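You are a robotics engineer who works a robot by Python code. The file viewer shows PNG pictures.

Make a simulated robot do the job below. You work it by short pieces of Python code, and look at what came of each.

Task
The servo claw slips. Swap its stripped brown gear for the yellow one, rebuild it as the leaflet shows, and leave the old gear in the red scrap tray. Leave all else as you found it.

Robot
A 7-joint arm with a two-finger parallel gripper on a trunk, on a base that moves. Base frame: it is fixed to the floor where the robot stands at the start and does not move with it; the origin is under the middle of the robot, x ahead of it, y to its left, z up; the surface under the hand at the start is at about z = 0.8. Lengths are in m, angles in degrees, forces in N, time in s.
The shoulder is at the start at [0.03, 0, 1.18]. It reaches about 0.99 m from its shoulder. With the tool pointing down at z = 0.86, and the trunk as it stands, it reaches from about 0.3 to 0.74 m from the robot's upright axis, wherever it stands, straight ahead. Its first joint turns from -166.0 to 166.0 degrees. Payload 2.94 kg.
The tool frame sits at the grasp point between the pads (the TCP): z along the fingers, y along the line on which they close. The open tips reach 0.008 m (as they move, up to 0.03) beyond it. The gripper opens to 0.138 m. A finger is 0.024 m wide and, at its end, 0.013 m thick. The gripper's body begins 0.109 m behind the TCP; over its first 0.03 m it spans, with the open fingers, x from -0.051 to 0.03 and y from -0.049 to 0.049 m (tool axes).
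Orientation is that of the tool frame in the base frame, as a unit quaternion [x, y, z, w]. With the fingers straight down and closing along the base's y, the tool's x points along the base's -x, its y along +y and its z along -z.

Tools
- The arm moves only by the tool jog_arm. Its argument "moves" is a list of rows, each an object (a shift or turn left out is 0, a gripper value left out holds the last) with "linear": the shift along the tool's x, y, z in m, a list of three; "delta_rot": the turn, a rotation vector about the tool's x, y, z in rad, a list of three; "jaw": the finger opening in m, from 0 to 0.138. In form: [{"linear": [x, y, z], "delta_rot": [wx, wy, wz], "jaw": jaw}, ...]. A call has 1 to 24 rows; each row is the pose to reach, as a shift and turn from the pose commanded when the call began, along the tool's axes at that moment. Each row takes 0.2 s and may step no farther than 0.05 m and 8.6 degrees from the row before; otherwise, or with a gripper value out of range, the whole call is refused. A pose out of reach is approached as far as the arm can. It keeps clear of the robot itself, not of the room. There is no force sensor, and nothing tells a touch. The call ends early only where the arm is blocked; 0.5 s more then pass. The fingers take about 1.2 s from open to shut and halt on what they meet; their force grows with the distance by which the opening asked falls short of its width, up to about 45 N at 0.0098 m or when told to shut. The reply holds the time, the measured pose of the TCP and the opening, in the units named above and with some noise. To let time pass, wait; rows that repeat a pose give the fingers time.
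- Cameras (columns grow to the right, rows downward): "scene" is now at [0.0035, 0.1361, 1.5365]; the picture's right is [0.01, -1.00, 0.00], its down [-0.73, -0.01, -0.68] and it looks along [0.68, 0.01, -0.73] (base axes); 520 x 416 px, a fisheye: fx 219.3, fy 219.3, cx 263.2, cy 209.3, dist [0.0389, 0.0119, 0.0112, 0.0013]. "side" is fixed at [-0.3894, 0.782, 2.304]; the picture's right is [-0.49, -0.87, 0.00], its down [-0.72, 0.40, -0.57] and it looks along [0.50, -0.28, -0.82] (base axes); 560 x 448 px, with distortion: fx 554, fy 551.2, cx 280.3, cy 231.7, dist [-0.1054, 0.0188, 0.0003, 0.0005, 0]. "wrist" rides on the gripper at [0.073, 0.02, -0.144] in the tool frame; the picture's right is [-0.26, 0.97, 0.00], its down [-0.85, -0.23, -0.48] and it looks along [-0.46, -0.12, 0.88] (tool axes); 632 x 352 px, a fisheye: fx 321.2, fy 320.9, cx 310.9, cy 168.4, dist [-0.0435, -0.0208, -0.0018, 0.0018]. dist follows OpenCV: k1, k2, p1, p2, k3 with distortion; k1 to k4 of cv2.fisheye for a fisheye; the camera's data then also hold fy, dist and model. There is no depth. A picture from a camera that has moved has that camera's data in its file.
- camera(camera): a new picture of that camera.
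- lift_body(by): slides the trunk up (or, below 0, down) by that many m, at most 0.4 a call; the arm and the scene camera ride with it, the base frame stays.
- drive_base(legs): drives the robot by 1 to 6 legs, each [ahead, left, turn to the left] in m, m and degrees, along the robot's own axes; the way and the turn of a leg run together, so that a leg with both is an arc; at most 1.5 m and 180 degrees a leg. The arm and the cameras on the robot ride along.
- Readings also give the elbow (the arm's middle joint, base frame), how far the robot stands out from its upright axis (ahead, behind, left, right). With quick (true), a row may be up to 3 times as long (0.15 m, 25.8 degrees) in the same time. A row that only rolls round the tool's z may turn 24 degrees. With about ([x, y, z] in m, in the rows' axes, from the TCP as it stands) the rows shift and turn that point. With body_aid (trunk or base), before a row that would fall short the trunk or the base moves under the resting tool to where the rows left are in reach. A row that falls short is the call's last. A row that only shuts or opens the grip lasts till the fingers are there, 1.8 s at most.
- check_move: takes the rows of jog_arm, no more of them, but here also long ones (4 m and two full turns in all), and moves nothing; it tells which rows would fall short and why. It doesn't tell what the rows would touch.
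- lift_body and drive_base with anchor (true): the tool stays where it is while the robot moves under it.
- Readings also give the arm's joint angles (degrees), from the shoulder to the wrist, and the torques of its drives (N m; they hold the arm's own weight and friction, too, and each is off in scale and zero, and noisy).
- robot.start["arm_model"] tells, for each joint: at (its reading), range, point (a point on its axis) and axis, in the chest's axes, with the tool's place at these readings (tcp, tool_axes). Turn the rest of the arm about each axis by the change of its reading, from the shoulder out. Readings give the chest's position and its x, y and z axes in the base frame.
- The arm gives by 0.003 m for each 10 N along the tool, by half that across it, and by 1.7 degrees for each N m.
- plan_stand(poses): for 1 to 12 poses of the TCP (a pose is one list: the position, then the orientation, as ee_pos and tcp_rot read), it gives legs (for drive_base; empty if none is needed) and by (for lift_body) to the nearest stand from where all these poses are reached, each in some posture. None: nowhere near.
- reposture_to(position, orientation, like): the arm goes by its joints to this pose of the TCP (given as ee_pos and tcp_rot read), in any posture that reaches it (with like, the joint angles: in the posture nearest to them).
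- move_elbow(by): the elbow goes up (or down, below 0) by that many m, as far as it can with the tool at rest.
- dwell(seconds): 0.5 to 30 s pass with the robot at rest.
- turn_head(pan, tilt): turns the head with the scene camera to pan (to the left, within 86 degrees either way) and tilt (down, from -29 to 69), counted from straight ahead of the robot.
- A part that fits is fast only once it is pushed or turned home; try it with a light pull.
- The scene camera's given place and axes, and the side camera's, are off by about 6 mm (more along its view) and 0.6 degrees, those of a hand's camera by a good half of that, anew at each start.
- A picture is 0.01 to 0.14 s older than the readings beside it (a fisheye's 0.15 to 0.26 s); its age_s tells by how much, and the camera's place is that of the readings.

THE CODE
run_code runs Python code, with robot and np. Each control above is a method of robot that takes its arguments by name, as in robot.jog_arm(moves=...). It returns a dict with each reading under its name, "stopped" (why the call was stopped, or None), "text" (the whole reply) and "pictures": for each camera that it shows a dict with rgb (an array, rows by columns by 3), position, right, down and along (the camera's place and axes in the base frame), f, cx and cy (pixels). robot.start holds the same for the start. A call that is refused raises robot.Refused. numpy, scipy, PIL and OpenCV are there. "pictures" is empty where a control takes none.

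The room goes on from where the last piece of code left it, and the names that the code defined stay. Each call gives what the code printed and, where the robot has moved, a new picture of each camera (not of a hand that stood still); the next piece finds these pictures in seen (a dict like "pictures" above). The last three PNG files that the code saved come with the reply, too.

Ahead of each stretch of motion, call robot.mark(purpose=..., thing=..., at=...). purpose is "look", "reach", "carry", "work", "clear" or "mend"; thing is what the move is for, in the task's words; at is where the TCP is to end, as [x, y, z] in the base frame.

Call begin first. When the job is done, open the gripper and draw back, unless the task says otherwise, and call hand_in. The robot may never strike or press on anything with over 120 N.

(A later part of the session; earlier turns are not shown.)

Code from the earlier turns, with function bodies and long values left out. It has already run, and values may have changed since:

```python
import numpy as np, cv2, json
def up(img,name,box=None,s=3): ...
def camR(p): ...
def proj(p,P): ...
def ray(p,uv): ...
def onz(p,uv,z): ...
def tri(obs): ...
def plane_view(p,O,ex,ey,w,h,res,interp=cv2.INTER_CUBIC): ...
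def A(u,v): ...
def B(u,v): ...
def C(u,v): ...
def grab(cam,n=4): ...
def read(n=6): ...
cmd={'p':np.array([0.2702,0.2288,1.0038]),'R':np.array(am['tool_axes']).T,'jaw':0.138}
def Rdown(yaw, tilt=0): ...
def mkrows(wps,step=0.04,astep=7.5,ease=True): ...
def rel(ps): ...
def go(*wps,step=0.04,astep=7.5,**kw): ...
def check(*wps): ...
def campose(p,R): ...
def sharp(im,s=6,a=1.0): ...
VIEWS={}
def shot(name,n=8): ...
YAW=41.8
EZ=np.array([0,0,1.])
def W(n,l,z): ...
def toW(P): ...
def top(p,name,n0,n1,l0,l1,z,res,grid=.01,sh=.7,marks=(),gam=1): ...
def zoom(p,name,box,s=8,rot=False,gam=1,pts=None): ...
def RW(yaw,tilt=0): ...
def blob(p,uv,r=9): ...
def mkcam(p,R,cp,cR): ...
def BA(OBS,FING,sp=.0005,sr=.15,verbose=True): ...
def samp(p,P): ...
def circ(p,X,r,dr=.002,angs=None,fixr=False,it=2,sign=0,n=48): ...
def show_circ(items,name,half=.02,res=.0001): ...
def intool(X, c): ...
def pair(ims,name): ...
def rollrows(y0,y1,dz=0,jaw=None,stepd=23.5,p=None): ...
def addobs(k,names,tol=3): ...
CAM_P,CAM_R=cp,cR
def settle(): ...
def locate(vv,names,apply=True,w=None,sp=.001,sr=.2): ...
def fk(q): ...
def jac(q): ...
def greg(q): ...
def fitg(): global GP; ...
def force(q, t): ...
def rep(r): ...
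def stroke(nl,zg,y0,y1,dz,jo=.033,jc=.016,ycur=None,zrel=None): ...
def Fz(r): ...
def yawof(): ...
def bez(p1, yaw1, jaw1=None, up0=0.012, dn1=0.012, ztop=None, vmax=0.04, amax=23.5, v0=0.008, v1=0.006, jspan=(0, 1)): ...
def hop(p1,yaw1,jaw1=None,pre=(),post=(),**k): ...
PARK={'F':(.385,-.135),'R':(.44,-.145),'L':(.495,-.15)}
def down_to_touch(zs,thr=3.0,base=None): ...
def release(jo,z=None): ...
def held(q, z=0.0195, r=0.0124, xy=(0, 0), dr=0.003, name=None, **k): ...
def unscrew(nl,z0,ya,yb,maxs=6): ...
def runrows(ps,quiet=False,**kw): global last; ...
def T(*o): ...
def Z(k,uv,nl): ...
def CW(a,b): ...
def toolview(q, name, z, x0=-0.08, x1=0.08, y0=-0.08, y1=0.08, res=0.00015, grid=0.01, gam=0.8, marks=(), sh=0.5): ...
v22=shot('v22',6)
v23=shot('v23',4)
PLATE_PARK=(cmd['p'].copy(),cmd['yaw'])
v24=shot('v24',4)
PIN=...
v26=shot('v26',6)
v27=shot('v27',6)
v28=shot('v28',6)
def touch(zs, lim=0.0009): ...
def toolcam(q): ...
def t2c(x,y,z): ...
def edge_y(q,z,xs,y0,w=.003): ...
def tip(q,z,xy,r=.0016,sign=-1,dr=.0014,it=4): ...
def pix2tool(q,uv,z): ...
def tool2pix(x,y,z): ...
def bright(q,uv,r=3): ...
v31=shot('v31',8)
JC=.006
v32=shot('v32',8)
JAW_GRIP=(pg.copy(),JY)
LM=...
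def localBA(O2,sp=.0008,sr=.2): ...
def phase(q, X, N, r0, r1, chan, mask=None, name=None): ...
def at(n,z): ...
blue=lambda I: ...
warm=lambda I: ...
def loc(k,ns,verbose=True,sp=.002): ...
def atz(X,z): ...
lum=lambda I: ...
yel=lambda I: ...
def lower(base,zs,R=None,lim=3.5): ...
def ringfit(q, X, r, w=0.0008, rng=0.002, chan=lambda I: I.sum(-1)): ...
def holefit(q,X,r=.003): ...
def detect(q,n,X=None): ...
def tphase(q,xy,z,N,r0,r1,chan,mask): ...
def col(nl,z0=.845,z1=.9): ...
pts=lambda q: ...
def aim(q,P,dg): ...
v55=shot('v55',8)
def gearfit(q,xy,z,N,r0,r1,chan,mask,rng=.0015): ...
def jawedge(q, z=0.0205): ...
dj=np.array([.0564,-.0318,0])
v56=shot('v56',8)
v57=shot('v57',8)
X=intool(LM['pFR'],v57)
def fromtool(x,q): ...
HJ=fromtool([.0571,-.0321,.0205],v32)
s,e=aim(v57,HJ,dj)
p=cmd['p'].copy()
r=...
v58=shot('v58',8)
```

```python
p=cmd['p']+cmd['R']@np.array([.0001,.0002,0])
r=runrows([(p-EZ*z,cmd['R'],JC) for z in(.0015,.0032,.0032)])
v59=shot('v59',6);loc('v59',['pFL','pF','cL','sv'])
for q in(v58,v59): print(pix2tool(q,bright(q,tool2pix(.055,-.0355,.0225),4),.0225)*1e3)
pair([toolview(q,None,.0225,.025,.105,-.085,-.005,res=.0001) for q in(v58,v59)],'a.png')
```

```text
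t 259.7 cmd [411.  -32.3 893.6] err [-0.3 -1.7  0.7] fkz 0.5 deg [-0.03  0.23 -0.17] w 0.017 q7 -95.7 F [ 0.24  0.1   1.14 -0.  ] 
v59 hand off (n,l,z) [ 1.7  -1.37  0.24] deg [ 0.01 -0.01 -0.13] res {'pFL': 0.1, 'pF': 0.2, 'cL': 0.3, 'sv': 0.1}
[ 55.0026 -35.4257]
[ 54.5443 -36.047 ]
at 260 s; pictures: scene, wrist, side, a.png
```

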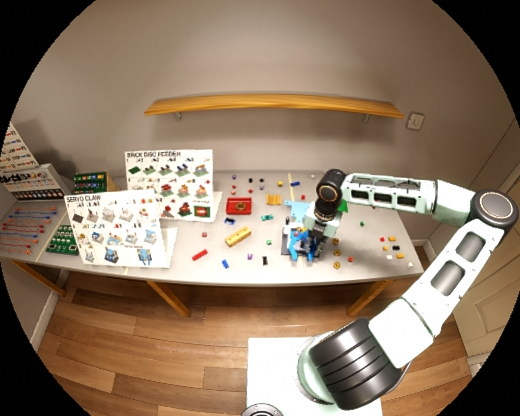

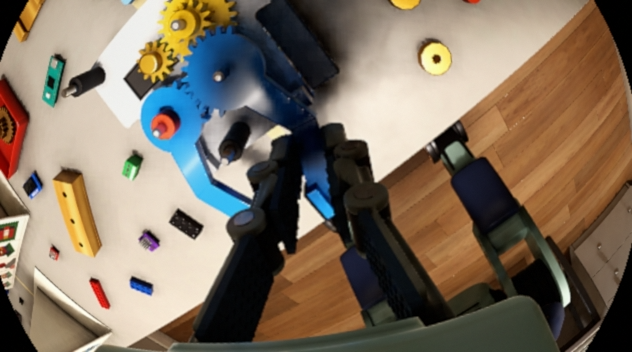

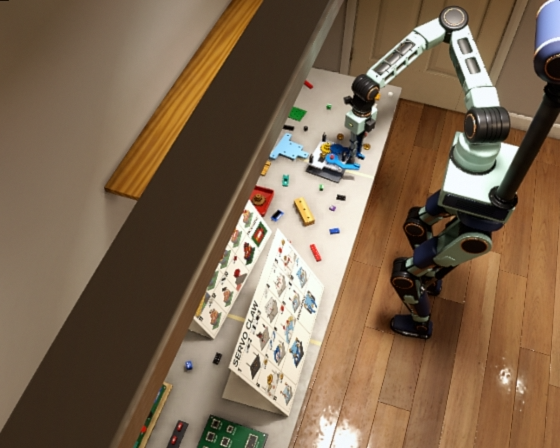

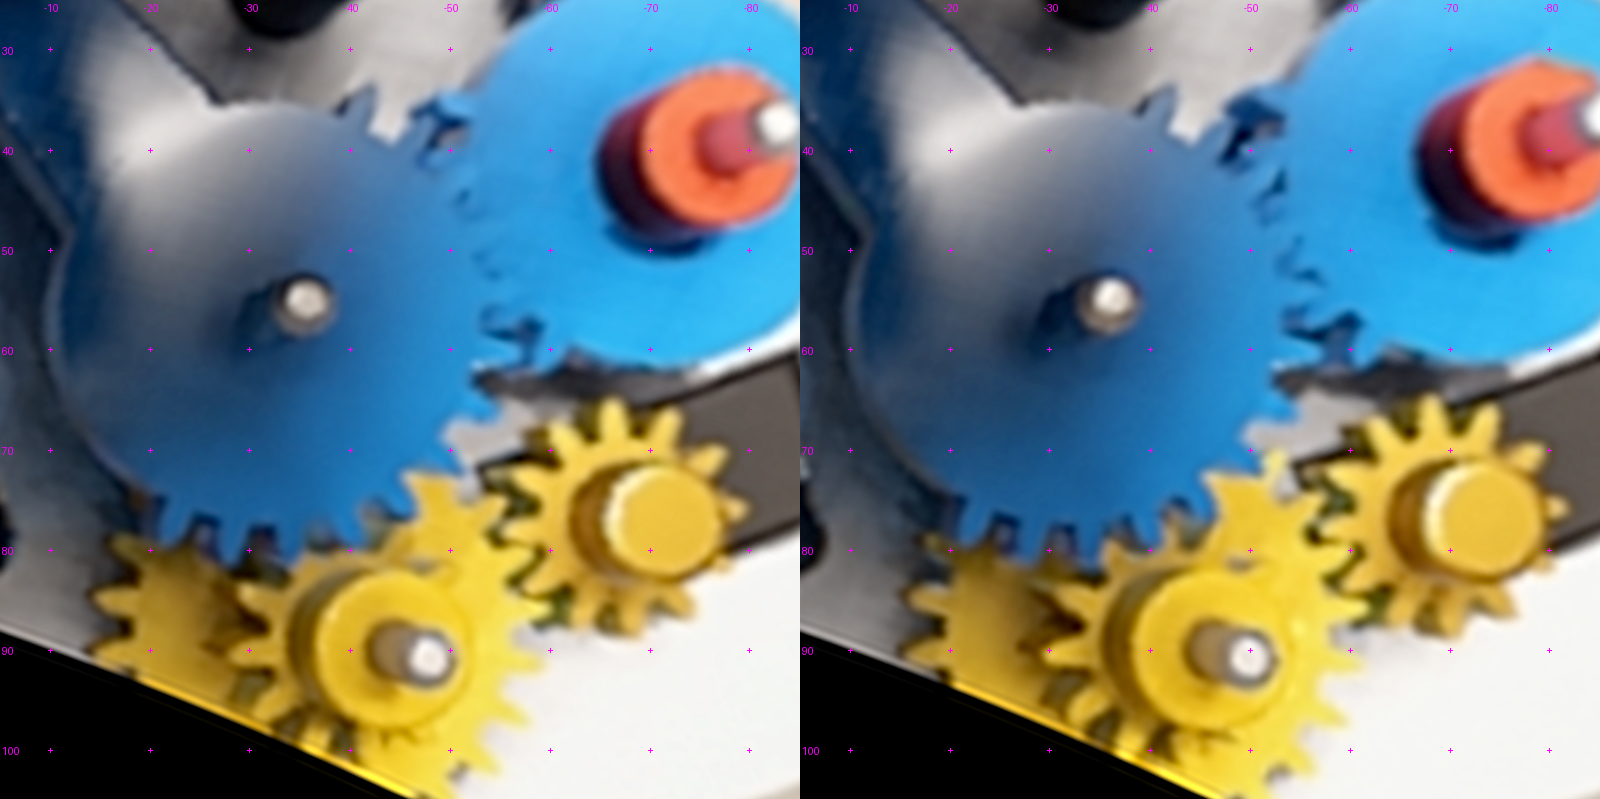

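```python
p=cmd['p']+cmd['R']@np.array([0,-.0003,0])
r=runrows([(p-EZ*z,cmd['R'],JC) for z in(.0015,.003)])
if Fz(r)<2.5: zt_=touch([.888,.8865,.885]);print(zt_)
rep(settle());v60=shot('v60',6);loc('v60',['pFL','pF','cL','sv'])
pair([toolview(q,None,.0225,.025,.105,-.085,-.005,res=.0001) for q in(v32,v60)],'a.png')
```

```text
t 260.5 cmd [411.1 -32.  890.6] err [ 0.8 -1.8 -0.1] fkz 0.2 deg [-0.03  0.23 -0.17] w 0.017 q7 -95.5 F [-0.35 -0.23  0.66  0.01] 
t 261.0 cmd [411.1 -32.  888. ] err [-0.4 -1.6  0.3] fkz 0.9 deg [-0.14  0.21 -0.17] w 0.017 q7 -95.4 F [-0.28 -0.22  1.65 -0.  ] 
t 261.5 cmd [411.1 -32.  886.5] err [-0.3 -1.6  1.5] fkz 1.7 deg [-0.1  -0.13 -0.17] w 0.017 q7 -95.3 F [-0.72 -0.15  4.39 -0.01] 
0.8881000000000001
t 262.0 cmd [411.1 -32.  886.5] err [-0.4 -1.7  1.4] fkz 1.6 deg [ 0.    0.   -0.17] w 0.017 q7 -95.3 F [-0.05  0.11  2.17 -0.01] 
v60 hand off (n,l,z) [ 1.75 -0.9   0.63] deg [ 0.01 -0.01 -0.17] res {'pFL': 0.1, 'pF': 0.2, 'cL': 0.3, 'sv': 0.0}
at 262 s; pictures: scene, wrist, side, a.png
```

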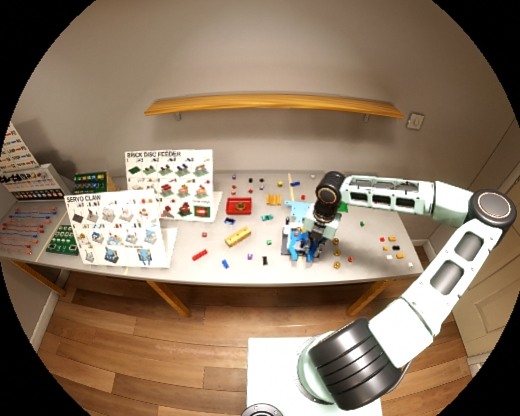

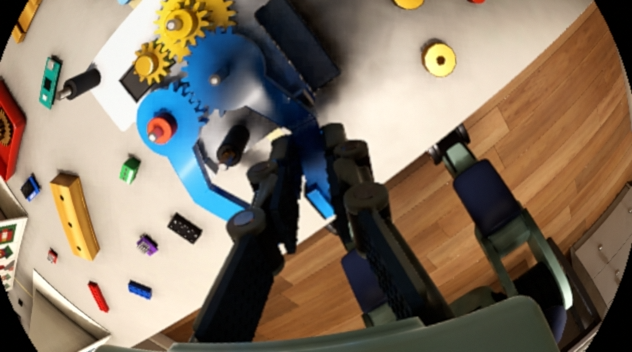

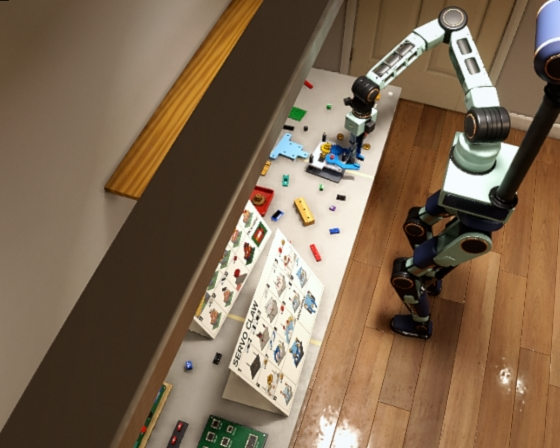

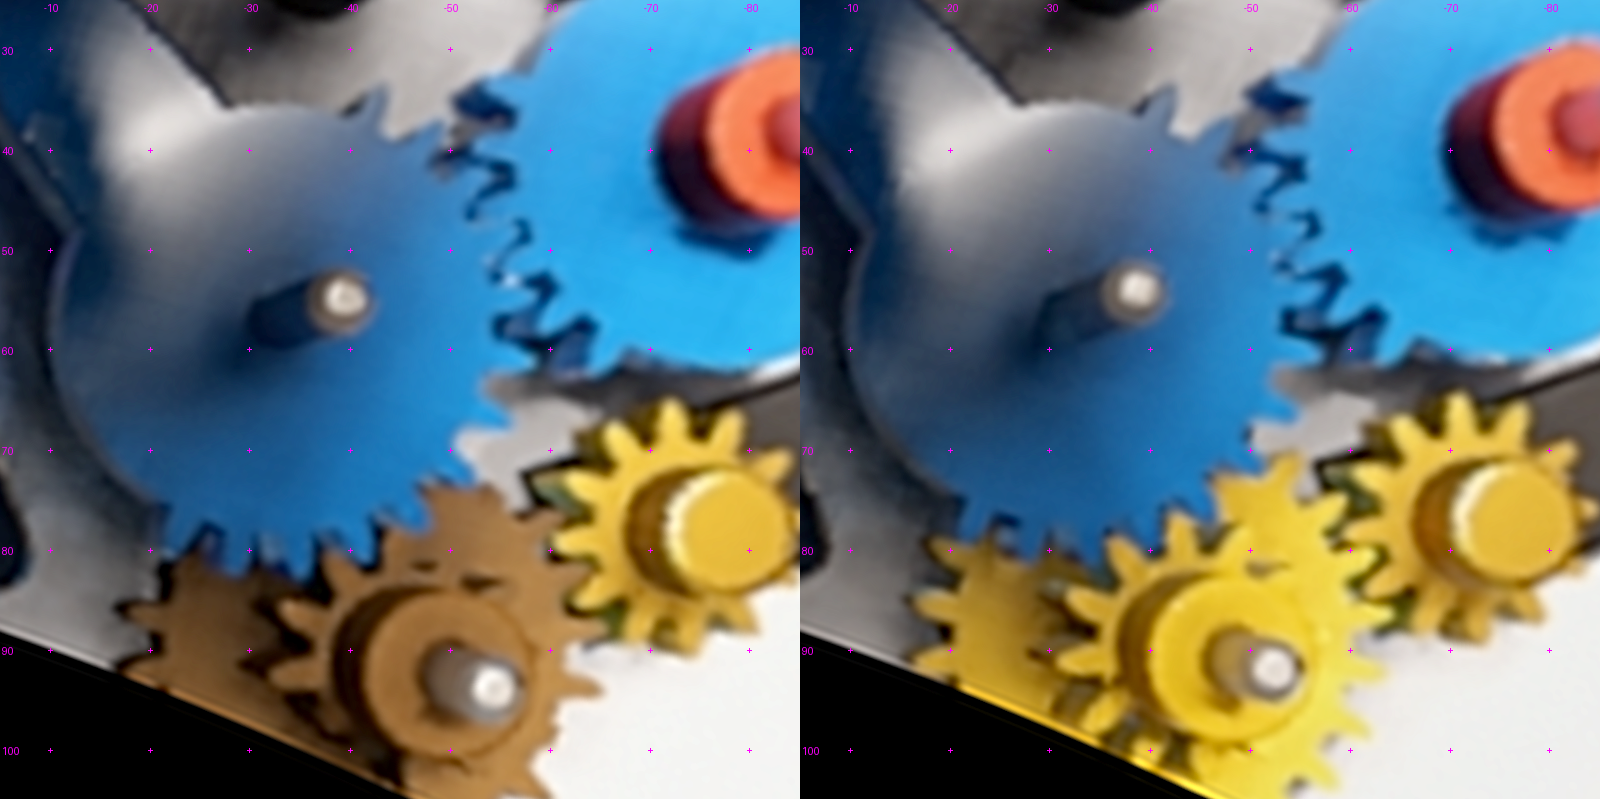

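```python
robot.mark(purpose='clear',thing='right blue jaw',at=list(cmd['p']+EZ*.04))
release(.027,.8875)
v61=shot('v61',8);loc('v61',['pFL','pF','cL','sv'])
for k in('v31','v32','v60','v61'):
    q=VIEWS[k];loc(k,['pFL','pF','cL','sv'])
    print(k,{n:(toW(onz(q,detect(q,n),.8845))[0][:2]*1e3).round(1) for n in('pFR','pBR','pFL')})
pair([top(q,None,.37,.54,-.07,.06,.865,.00018,.01,gam=.9) for q in(v31,v61)],'a.png')
robot.mark(purpose='reach',thing='red collar',at=list(W(*PARK['C'],.829)))
hop(W(*PARK['C'],.829),-6.2,.03,up0=.035,dn1=.035,ztop=.94,v1=.004)
rep(settle());v62=shot('v62',6)
d=held(v62,.0185,.008,dr=.003,name='b.png')
```

```text
t 262.8 cmd [411.1 -32.  887.5] err [-0.4 -1.7  0.4] fkz 0.5 deg [ 0.    0.   -0.17] w 0.0275 q7 -95.2 F [ 0.45  0.13  0.47 -0.04] 
v61 hand off (n,l,z) [ 1.69 -1.34  0.05] deg [-0.   -0.01 -0.12] res {'pFL': 0.2, 'pF': 0.2, 'cL': 0.2, 'sv': 0.2}
v31 hand off (n,l,z) [ 1.6   0.44 -0.24] deg [0.   0.01 0.08] res {'pFL': 0.2, 'pF': 0.1, 'cL': 0.3, 'sv': 0.0}
v31 {'pFR': array([477.3, -30.8]), 'pBR': array([513.7, -34.4]), 'pFL': array([482.7,  17.3])}
v32 hand off (n,l,z) [1.79 0.05 0.43] deg [ 0.03 -0.    0.14] res {'pFL': 0.0, 'pF': 0.2, 'cL': 0.4, 'sv': 0.1}
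v32 {'pFR': array([477.3, -30.6]), 'pBR': array([513.4, -34.2]), 'pFL': array([482.6,  17.2])}
v60 hand off (n,l,z) [ 1.74 -0.87  0.58] deg [ 0.01 -0.01 -0.18] res {'pFL': 0.1, 'pF': 0.2, 'cL': 0.3, 'sv': 0.0}
v60 {'pFR': array([477., -30.]), 'pBR': array([512.4, -34.6]), 'pFL': array([482.7,  17.1])}
v61 hand off (n,l,z) [ 1.7  -1.36  0.06] deg [ 0.   -0.01 -0.11] res {'pFL': 0.2, 'pF': 0.2, 'cL': 0.2, 'sv': 0.2}
v61 {'pFR': array([477.1, -30.1]), 'pBR': array([512.6, -34.6]), 'pFL': array([482.7,  17.3])}
t 267.6 cmd [ 410. -195.  829.] err [-0.7 -1.   0.6] fkz 2.3 deg [-0.07 -0.14 -0.22] w 0.0296 q7 36.0 F [-1.88 -0.15  3.35  0.02] 
t 268.1 cmd [ 410. -195.  829.] err [-0.5 -0.9  0.1] fkz 2.2 deg [ 0.18 -0.18 -0.07] w 0.0296 q7 36.0 F [-0.55  0.25  0.22  0.02] 
tool x,y mm 1.6 0.3 r 7.91 fit 0.06
at 268 s; pictures: scene, wrist, side, a.png, b.png
```

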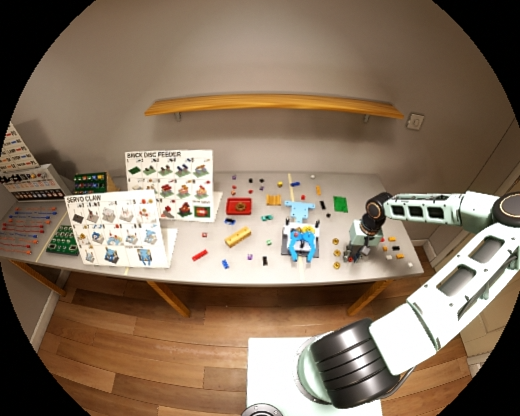

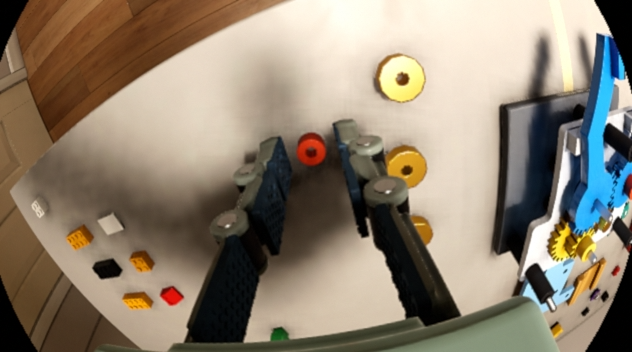

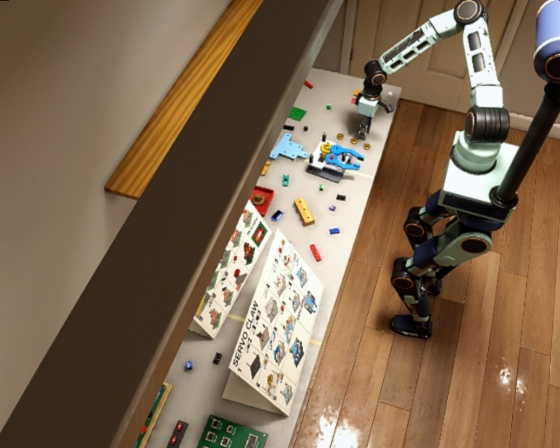

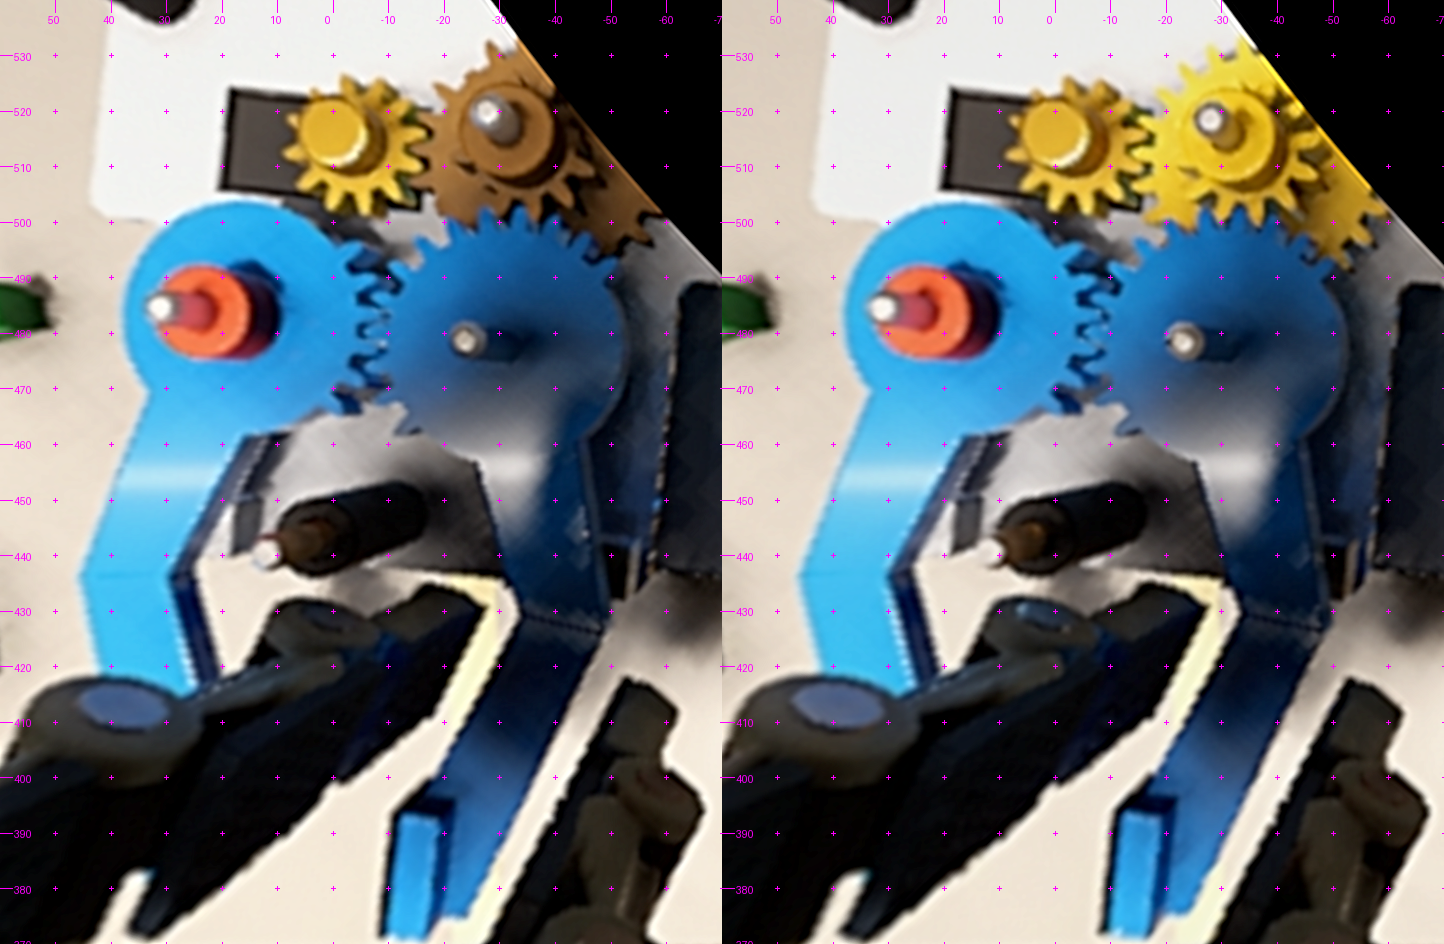

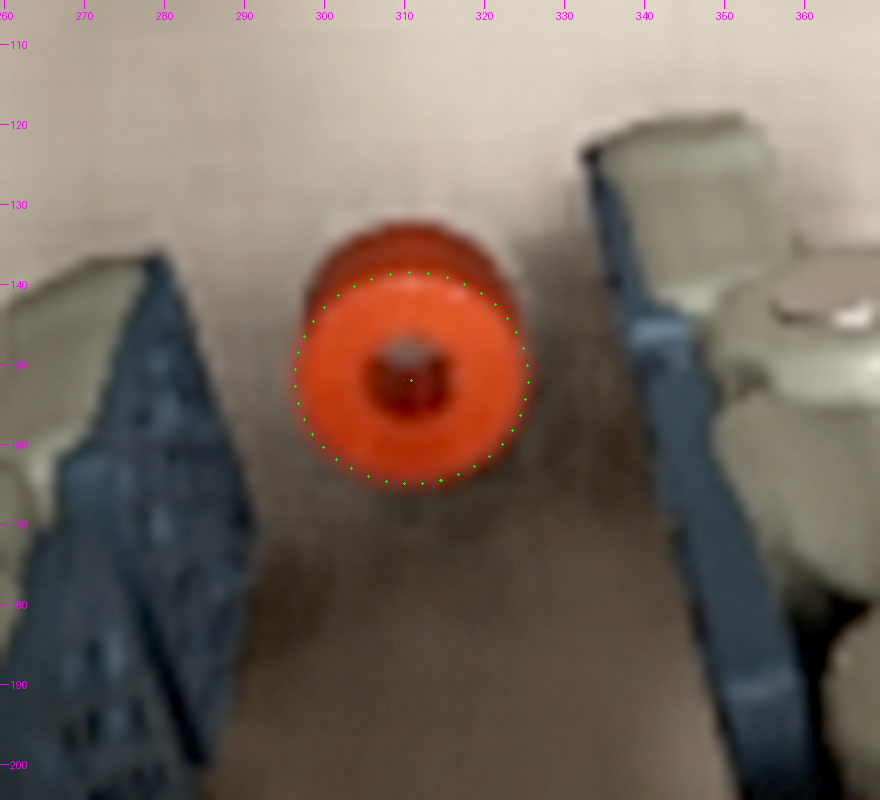

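```python
LM['pFR']=W(.4771,-.0301,.8845);PBR=W(.5126,-.0346,.8845)
pg=cmd['p']+cmd['R']@np.array([.0009,.0003,0]);Rg=RW(-6.2)
runrows([(pg,Rg,.024),(pg,Rg,.008)])
ph=W(.4778,-.0297,.9165)
robot.mark(purpose='carry',thing='red collar',at=list(W(.4778,-.0297,.8955)))
hop(ph,-6.2,up0=.06,dn1=.008,ztop=.94,v1=.003)
rep(settle());v63=shot('v63',8)
loc('v28',['pFL','pF','cL']);loc('v27',['pFL','pF','cL']);loc('v63',['pFL','pF','cL'])
for q in(v27,v28,v63): dc=held(q,.019,.008,xy=(.0008,0),dr=.0015,fixr=True,angs=np.r_[np.arange(-60,60,6),np.arange(120,240,6)]-YAW)
print('pin in tool at removal',intool(W(.4773,-.0307,.8845),v27)*1e3,'now',intool(LM['pFR'],v63)*1e3)
pair([zoom(q,None,(265,100,405,200),6,gam=.8) for q in(v28,v63)],'a.png')
```

```text
t 269.1 cmd [ 409.1 -194.6  829. ] err [-1.2 -2.5  0.7] fkz 1.9 deg [ 0.18 -0.18 -0.07] w 0.016 q7 36.0 F [ 0.08  0.59 -0.06 -0.03] 
t 271.5 cmd [477.8 -29.7 916.5] err [-0.  -2.   2.1] fkz 3.1 deg [ 0.18 -0.18 -0.22] w 0.016 q7 50.5 F [-0.54  0.16  2.76 -0.  ] 
t 272.0 cmd [477.8 -29.7 916.5] err [-0.1 -1.9  1.8] fkz 2.1 deg [ 0.07 -0.22 -0.22] w 0.016 q7 50.5 F [ 0.11  0.28  0.1  -0.06] 
v28 hand off (n,l,z) [-0.8  -0.53 -0.44] deg [-0.01 -0.01 -0.38] res {'pFL': 0.1, 'pF': 0.3, 'cL': 0.6}
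v27 hand off (n,l,z) [0.62 0.4  0.06] deg [0.   0.01 0.26] res {'pFL': 0.2, 'pF': 0.1, 'cL': 0.5}
v63 hand off (n,l,z) [ 1.26 -0.08 -0.5 ] deg [-0.01 -0.   -0.1 ] res {'pFL': 0.1, 'pF': 0.2, 'cL': 0.1}
tool x,y mm 1.19 -0.15 r 8.0 fit 0.3
tool x,y mm 1.21 -0.06 r 8.0 fit 0.19
tool x,y mm 0.92 -0.34 r 8.0 fit 0.19
pin in tool at removal [ 1.2929 -0.8227 11.2649] now [ 1.9046 -0.5296 31.5045]
at 272 s; pictures: scene, wrist, side, a.png
```

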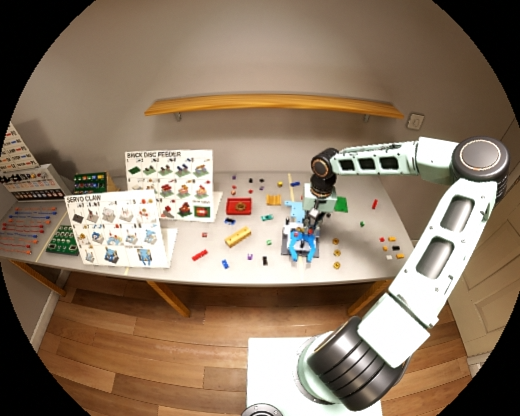

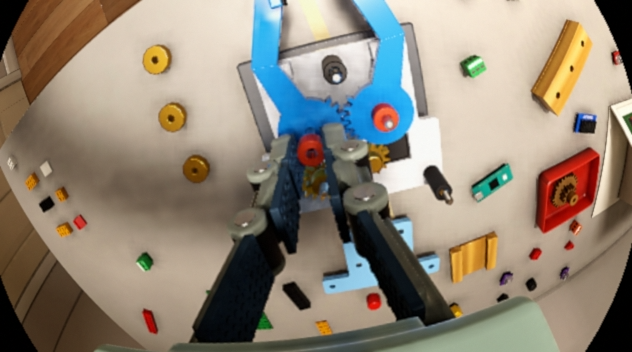

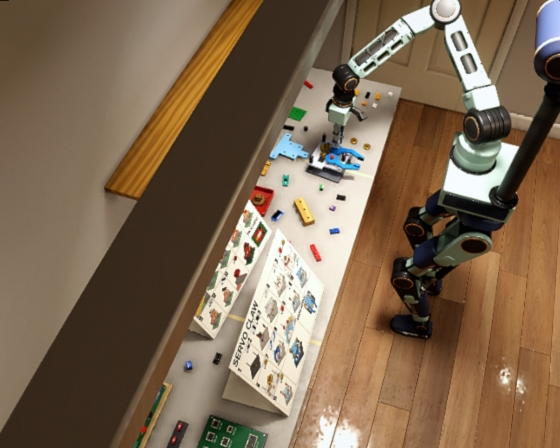

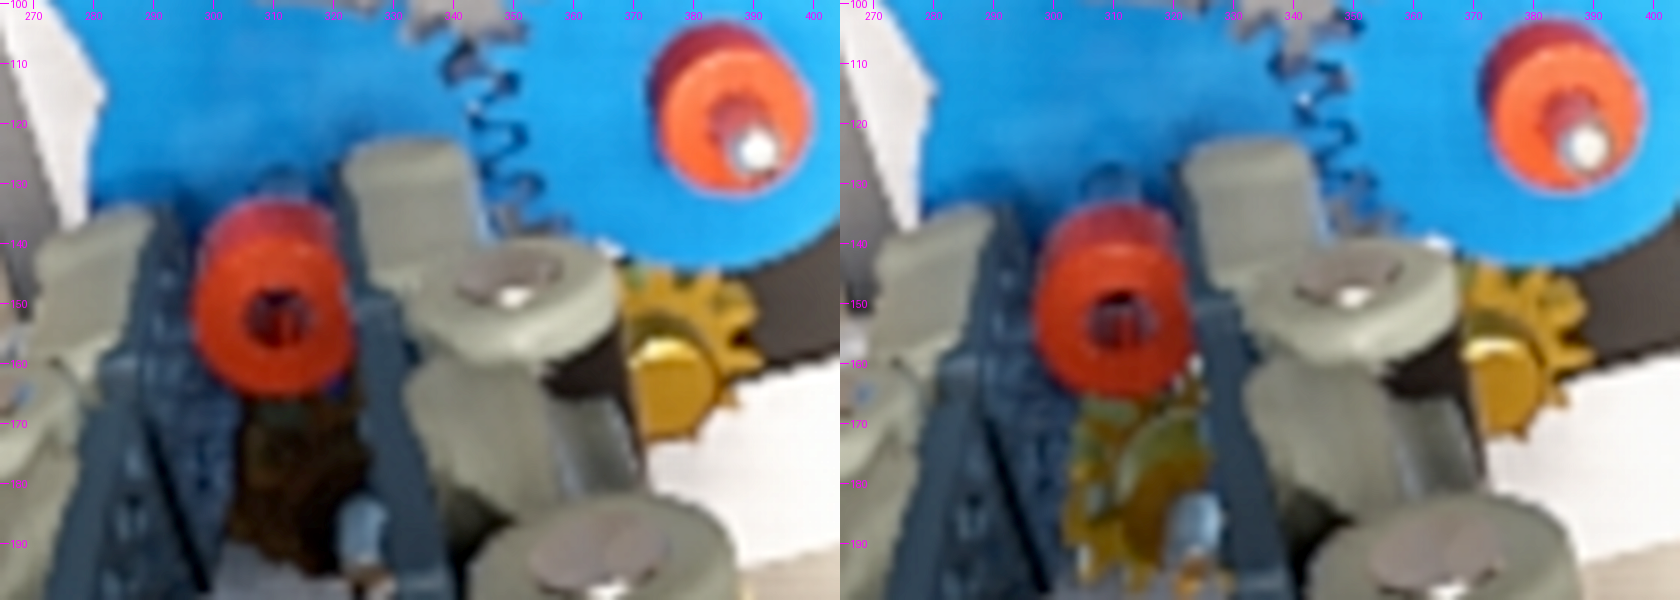

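```python
p=cmd['p']+cmd['R']@np.array([.0008,.0001,0]);CJ=.008
robot.mark(purpose='work',thing='red collar (onto its pin)',at=list(p-EZ*.022))
r=runrows([(p-EZ*z,cmd['R'],CJ) for z in(0,.002,.0045,.0045,.0045)])
v64=shot('v64',6);loc('v64',['pFL','pF','cL']);print(intool(LM['pFR'],v64)*1e3)
pair([zoom(q,None,(280,120,345,185),11,gam=.7) for q in(v63,v64)],'a.png')
```

```text
t 273.1 cmd [477.  -29.5 912. ] err [-0.2 -0.8  1.9] fkz 2.4 deg [ 0.07 -0.22 -0.22] w 0.016 q7 50.8 F [-0.17  0.29  0.26 -0.02] 
v64 hand off (n,l,z) [ 0.13 -0.38  0.2 ] deg [ 0.   -0.01 -0.62] res {'pFL': 0.2, 'pF': 0.2, 'cL': 0.7}
[ 0.0289 -0.2108 27.7008]
at 273 s; pictures: scene, wrist, side, a.png
```

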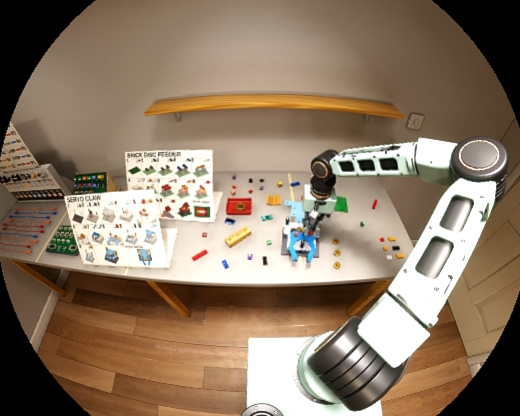

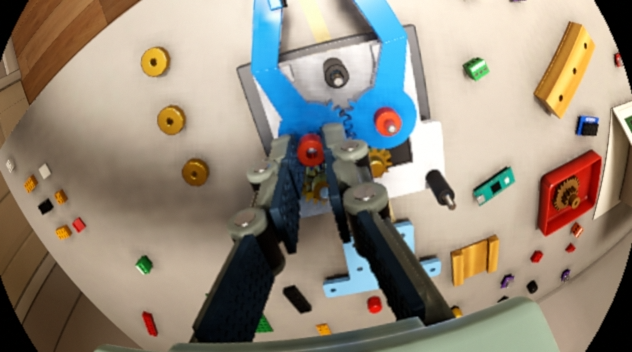

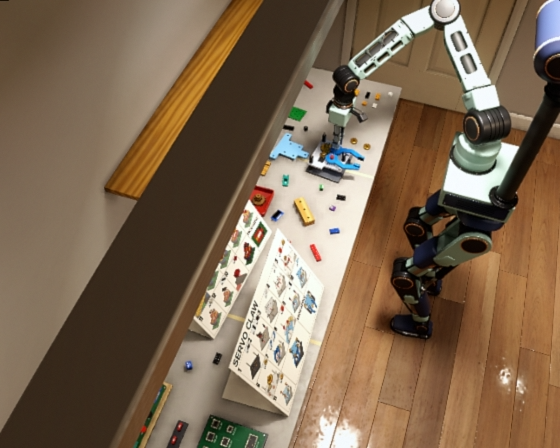

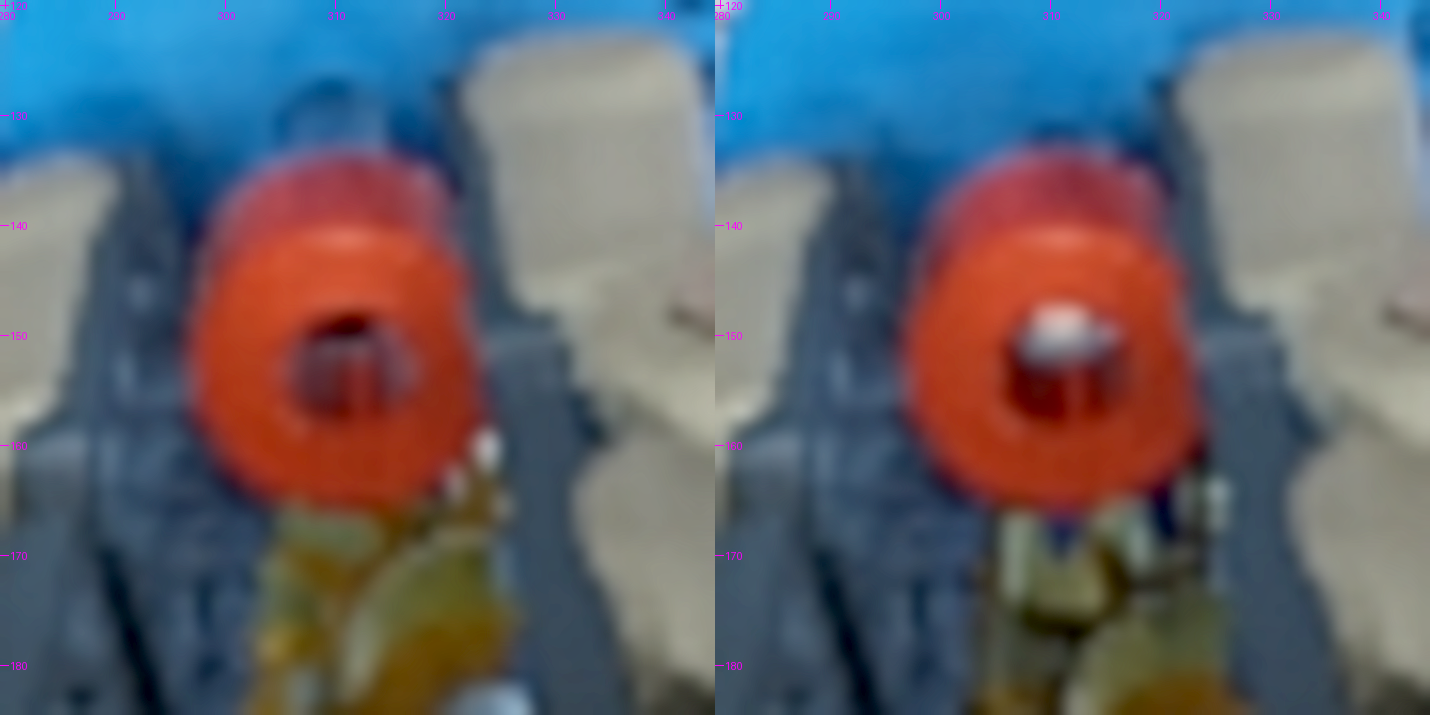

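```python
p=cmd['p'].copy();s=cmd['R']@np.array([-.0009,-.0003,0])
r=runrows([(p-EZ*z+s*f,cmd['R'],CJ) for z,f in((.003,.7),(.008,1),(.013,1),(.015,1))])
if Fz(r)<3: zt_=touch([.895,.8935,.892]);print(zt_)
if zt_:
    robot.mark(purpose='clear',thing='red collar',at=list(cmd['p']+EZ*.03))
    release(.028,zt_)
    v65=shot('v65',8);loc('v65',['pFL','pF','cL']);loc('v26',['pFL','pF','cL'])
    pair([top(q,None,.43,.54,-.06,.04,.8845,.00013,.01,gam=.8,marks=[(*PIN[n],.0031) for n in('FR','FL','BR','F')]) for q in(v26,v65)],'a.png')
```

```text
t 274.2 cmd [477.9 -29.9 897. ] err [-0.3 -1.2  1.6] fkz 2.4 deg [ 0.07 -0.22 -0.22] w 0.016 q7 51.6 F [-0.67  0.13  1.93  0.03] 
t 274.7 cmd [477.9 -29.9 895. ] err [ 0.2 -1.5  1. ] fkz 2.0 deg [ 0.07 -0.22 -0.22] w 0.016 q7 51.8 F [-0.09  0.25  2.44  0.06] 
t 275.0 cmd [477.9 -29.9 893.5] err [ 0.2 -1.7  2.3] fkz 3.0 deg [ 0.07 -0.22 -0.22] w 0.016 q7 51.7 F [-0.86  0.78  6.73 -0.06] 
0.8942000000000001
t 275.7 cmd [477.9 -29.9 894.2] err [ 0.1 -1.9  1.6] fkz 2.2 deg [ 0.07 -0.22 -0.22] w 0.0275 q7 51.6 F [-0.48  0.37  3.36  0.03] 
v65 hand off (n,l,z) [ 0.19 -0.    0.47] deg [ 0.01 -0.   -0.08] res {'pFL': 0.2, 'pF': 0.1, 'cL': 0.1}
v26 hand off (n,l,z) [-0.07  0.26  0.04] deg [-0.   -0.01 -0.16] res {'pFL': 0.3, 'pF': 0.1, 'cL': 0.6}
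at 276 s; pictures: scene, wrist, side, a.png
```

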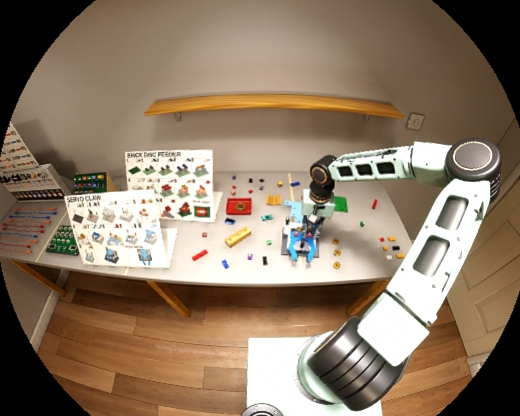

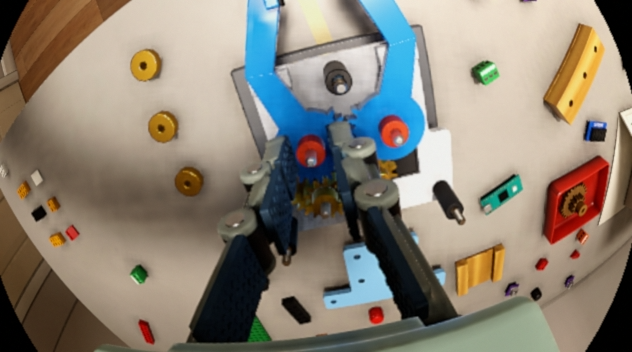

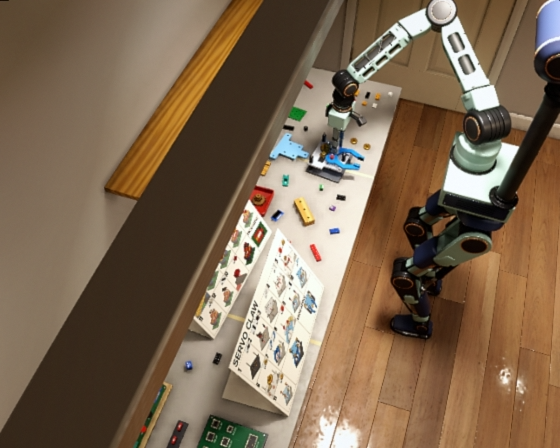

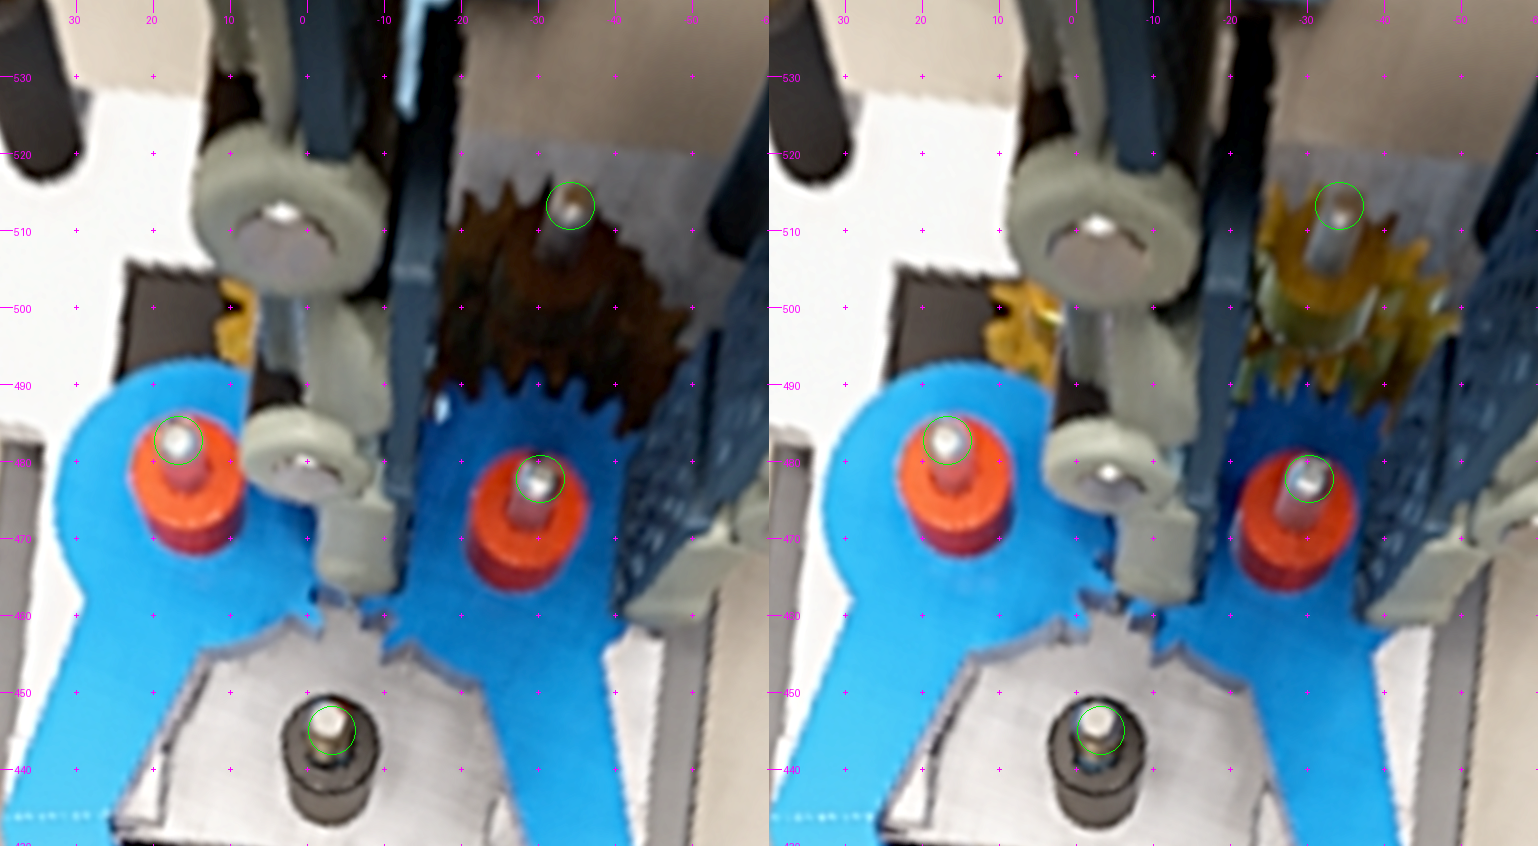

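```python
pp=PLATE_PARK[0].copy()
robot.mark(purpose='reach',thing='blue top plate',at=list(pp))
rows=bez(pp,-8.5,.088,up0=.03,dn1=.04,ztop=.94,v1=.004,jspan=(.15,.8))
print(np.round([list(toW(p)*1e3)+[j*1e3] for p,R,j in rows]).tolist())
hop(pp,-8.5,.088,up0=.03,dn1=.04,ztop=.94,v1=.004,jspan=(.15,.8))
rep(settle());v66=shot('v66',8)
HOLE0={'FL':(.0309,.0236),'FR':(.0308,-.0237),'BL':(-.0045,.0236),'BR':(-.0046,-.0237),'F':(.0662,-.0003)}
def plateholes(q,z=.0185,names=('FL','FR','BL','BR','F')):
    c=toolcam(q);out={}
    for n in names:
        X,r,e=circ(c,t2c(*HOLE0[n],z),.003,.0022,it=5,sign=1,fixr=True,n=32);out[n]=np.array([-X[0],X[1]])
    A_=np.array([HOLE0[n] for n in names]);B_=np.array([out[n] for n in names]);a=A_-A_.mean(0);b=B_-B_.mean(0)
    ca=a[:,0]+1j*a[:,1];cb=b[:,0]+1j*b[:,1];k=(cb*ca.conj()).sum()/(abs(ca)**2).sum()
    print({n:(v_*1e3).round(1).tolist() for n,v_ in out.items()},'scale %.4f rot %.2f'%(abs(k),np.degrees(np.angle(k))),'mean shift',((B_-A_).mean(0)*1e3).round(2));return out
for q in(v22,v23,v24,v66): plateholes(q)
pair([toolview(q,None,.0185,-.06,.09,-.06,.06,res=.0002) for q in(v23,v66)],'a.png')
```

```text
[[478.0, -30.0, 908.0, 28.0], [485.0, -29.0, 930.0, 28.0], [520.0, -27.0, 936.0, 44.0], [558.0, -25.0, 935.0, 57.0], [594.0, -23.0, 929.0, 70.0], [629.0, -21.0, 916.0, 84.0], [653.0, -19.0, 889.0, 88.0], [655.0, -19.0, 861.0, 88.0], [655.0, -19.0, 843.0, 88.0], [655.0, -19.0, 835.0, 88.0]]
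t 278.1 cmd [655.  -19.  834.8] err [-0.5 -0.5 -0.4] fkz -0.3 deg [-0.14  0.08  0.05] w 0.0879 q7 36.8 F [-0.5   1.05 -1.37 -0.01] 
t 278.6 cmd [655.  -19.  834.8] err [ 0.  -1.7  1.1] fkz 0.3 deg [-0.14  0.08  0.05] w 0.0884 q7 36.9 F [-0.06  0.6  -1.67 -0.01] 
{'FL': [30.8, 23.5], 'FR': [30.8, -23.6], 'BL': [-4.3, 23.8], 'BR': [-4.6, -23.7], 'F': [66.2, 0.0]} scale 0.9994 rot 0.04 mean shift [0.01 0.1 ]
{'FL': [30.9, 23.6], 'FR': [30.8, -23.6], 'BL': [-4.4, 23.7], 'BR': [-4.4, -23.5], 'F': [66.0, -0.0]} scale 0.9959 rot 0.06 mean shift [0.   0.13]
{'FL': [30.2, 23.4], 'FR': [29.9, -24.5], 'BL': [-5.8, 23.4], 'BR': [-5.8, -24.5], 'F': [65.8, -0.6]} scale 1.0121 rot 0.01 mean shift [-0.91 -0.45]
{'FL': [30.6, 23.5], 'FR': [30.6, -23.7], 'BL': [-4.9, 23.5], 'BR': [-4.7, -23.8], 'F': [65.9, 0.1]} scale 1.0001 rot 0.30 mean shift [-0.26  0.02]
at 279 s; pictures: scene, wrist, side, a.png
```

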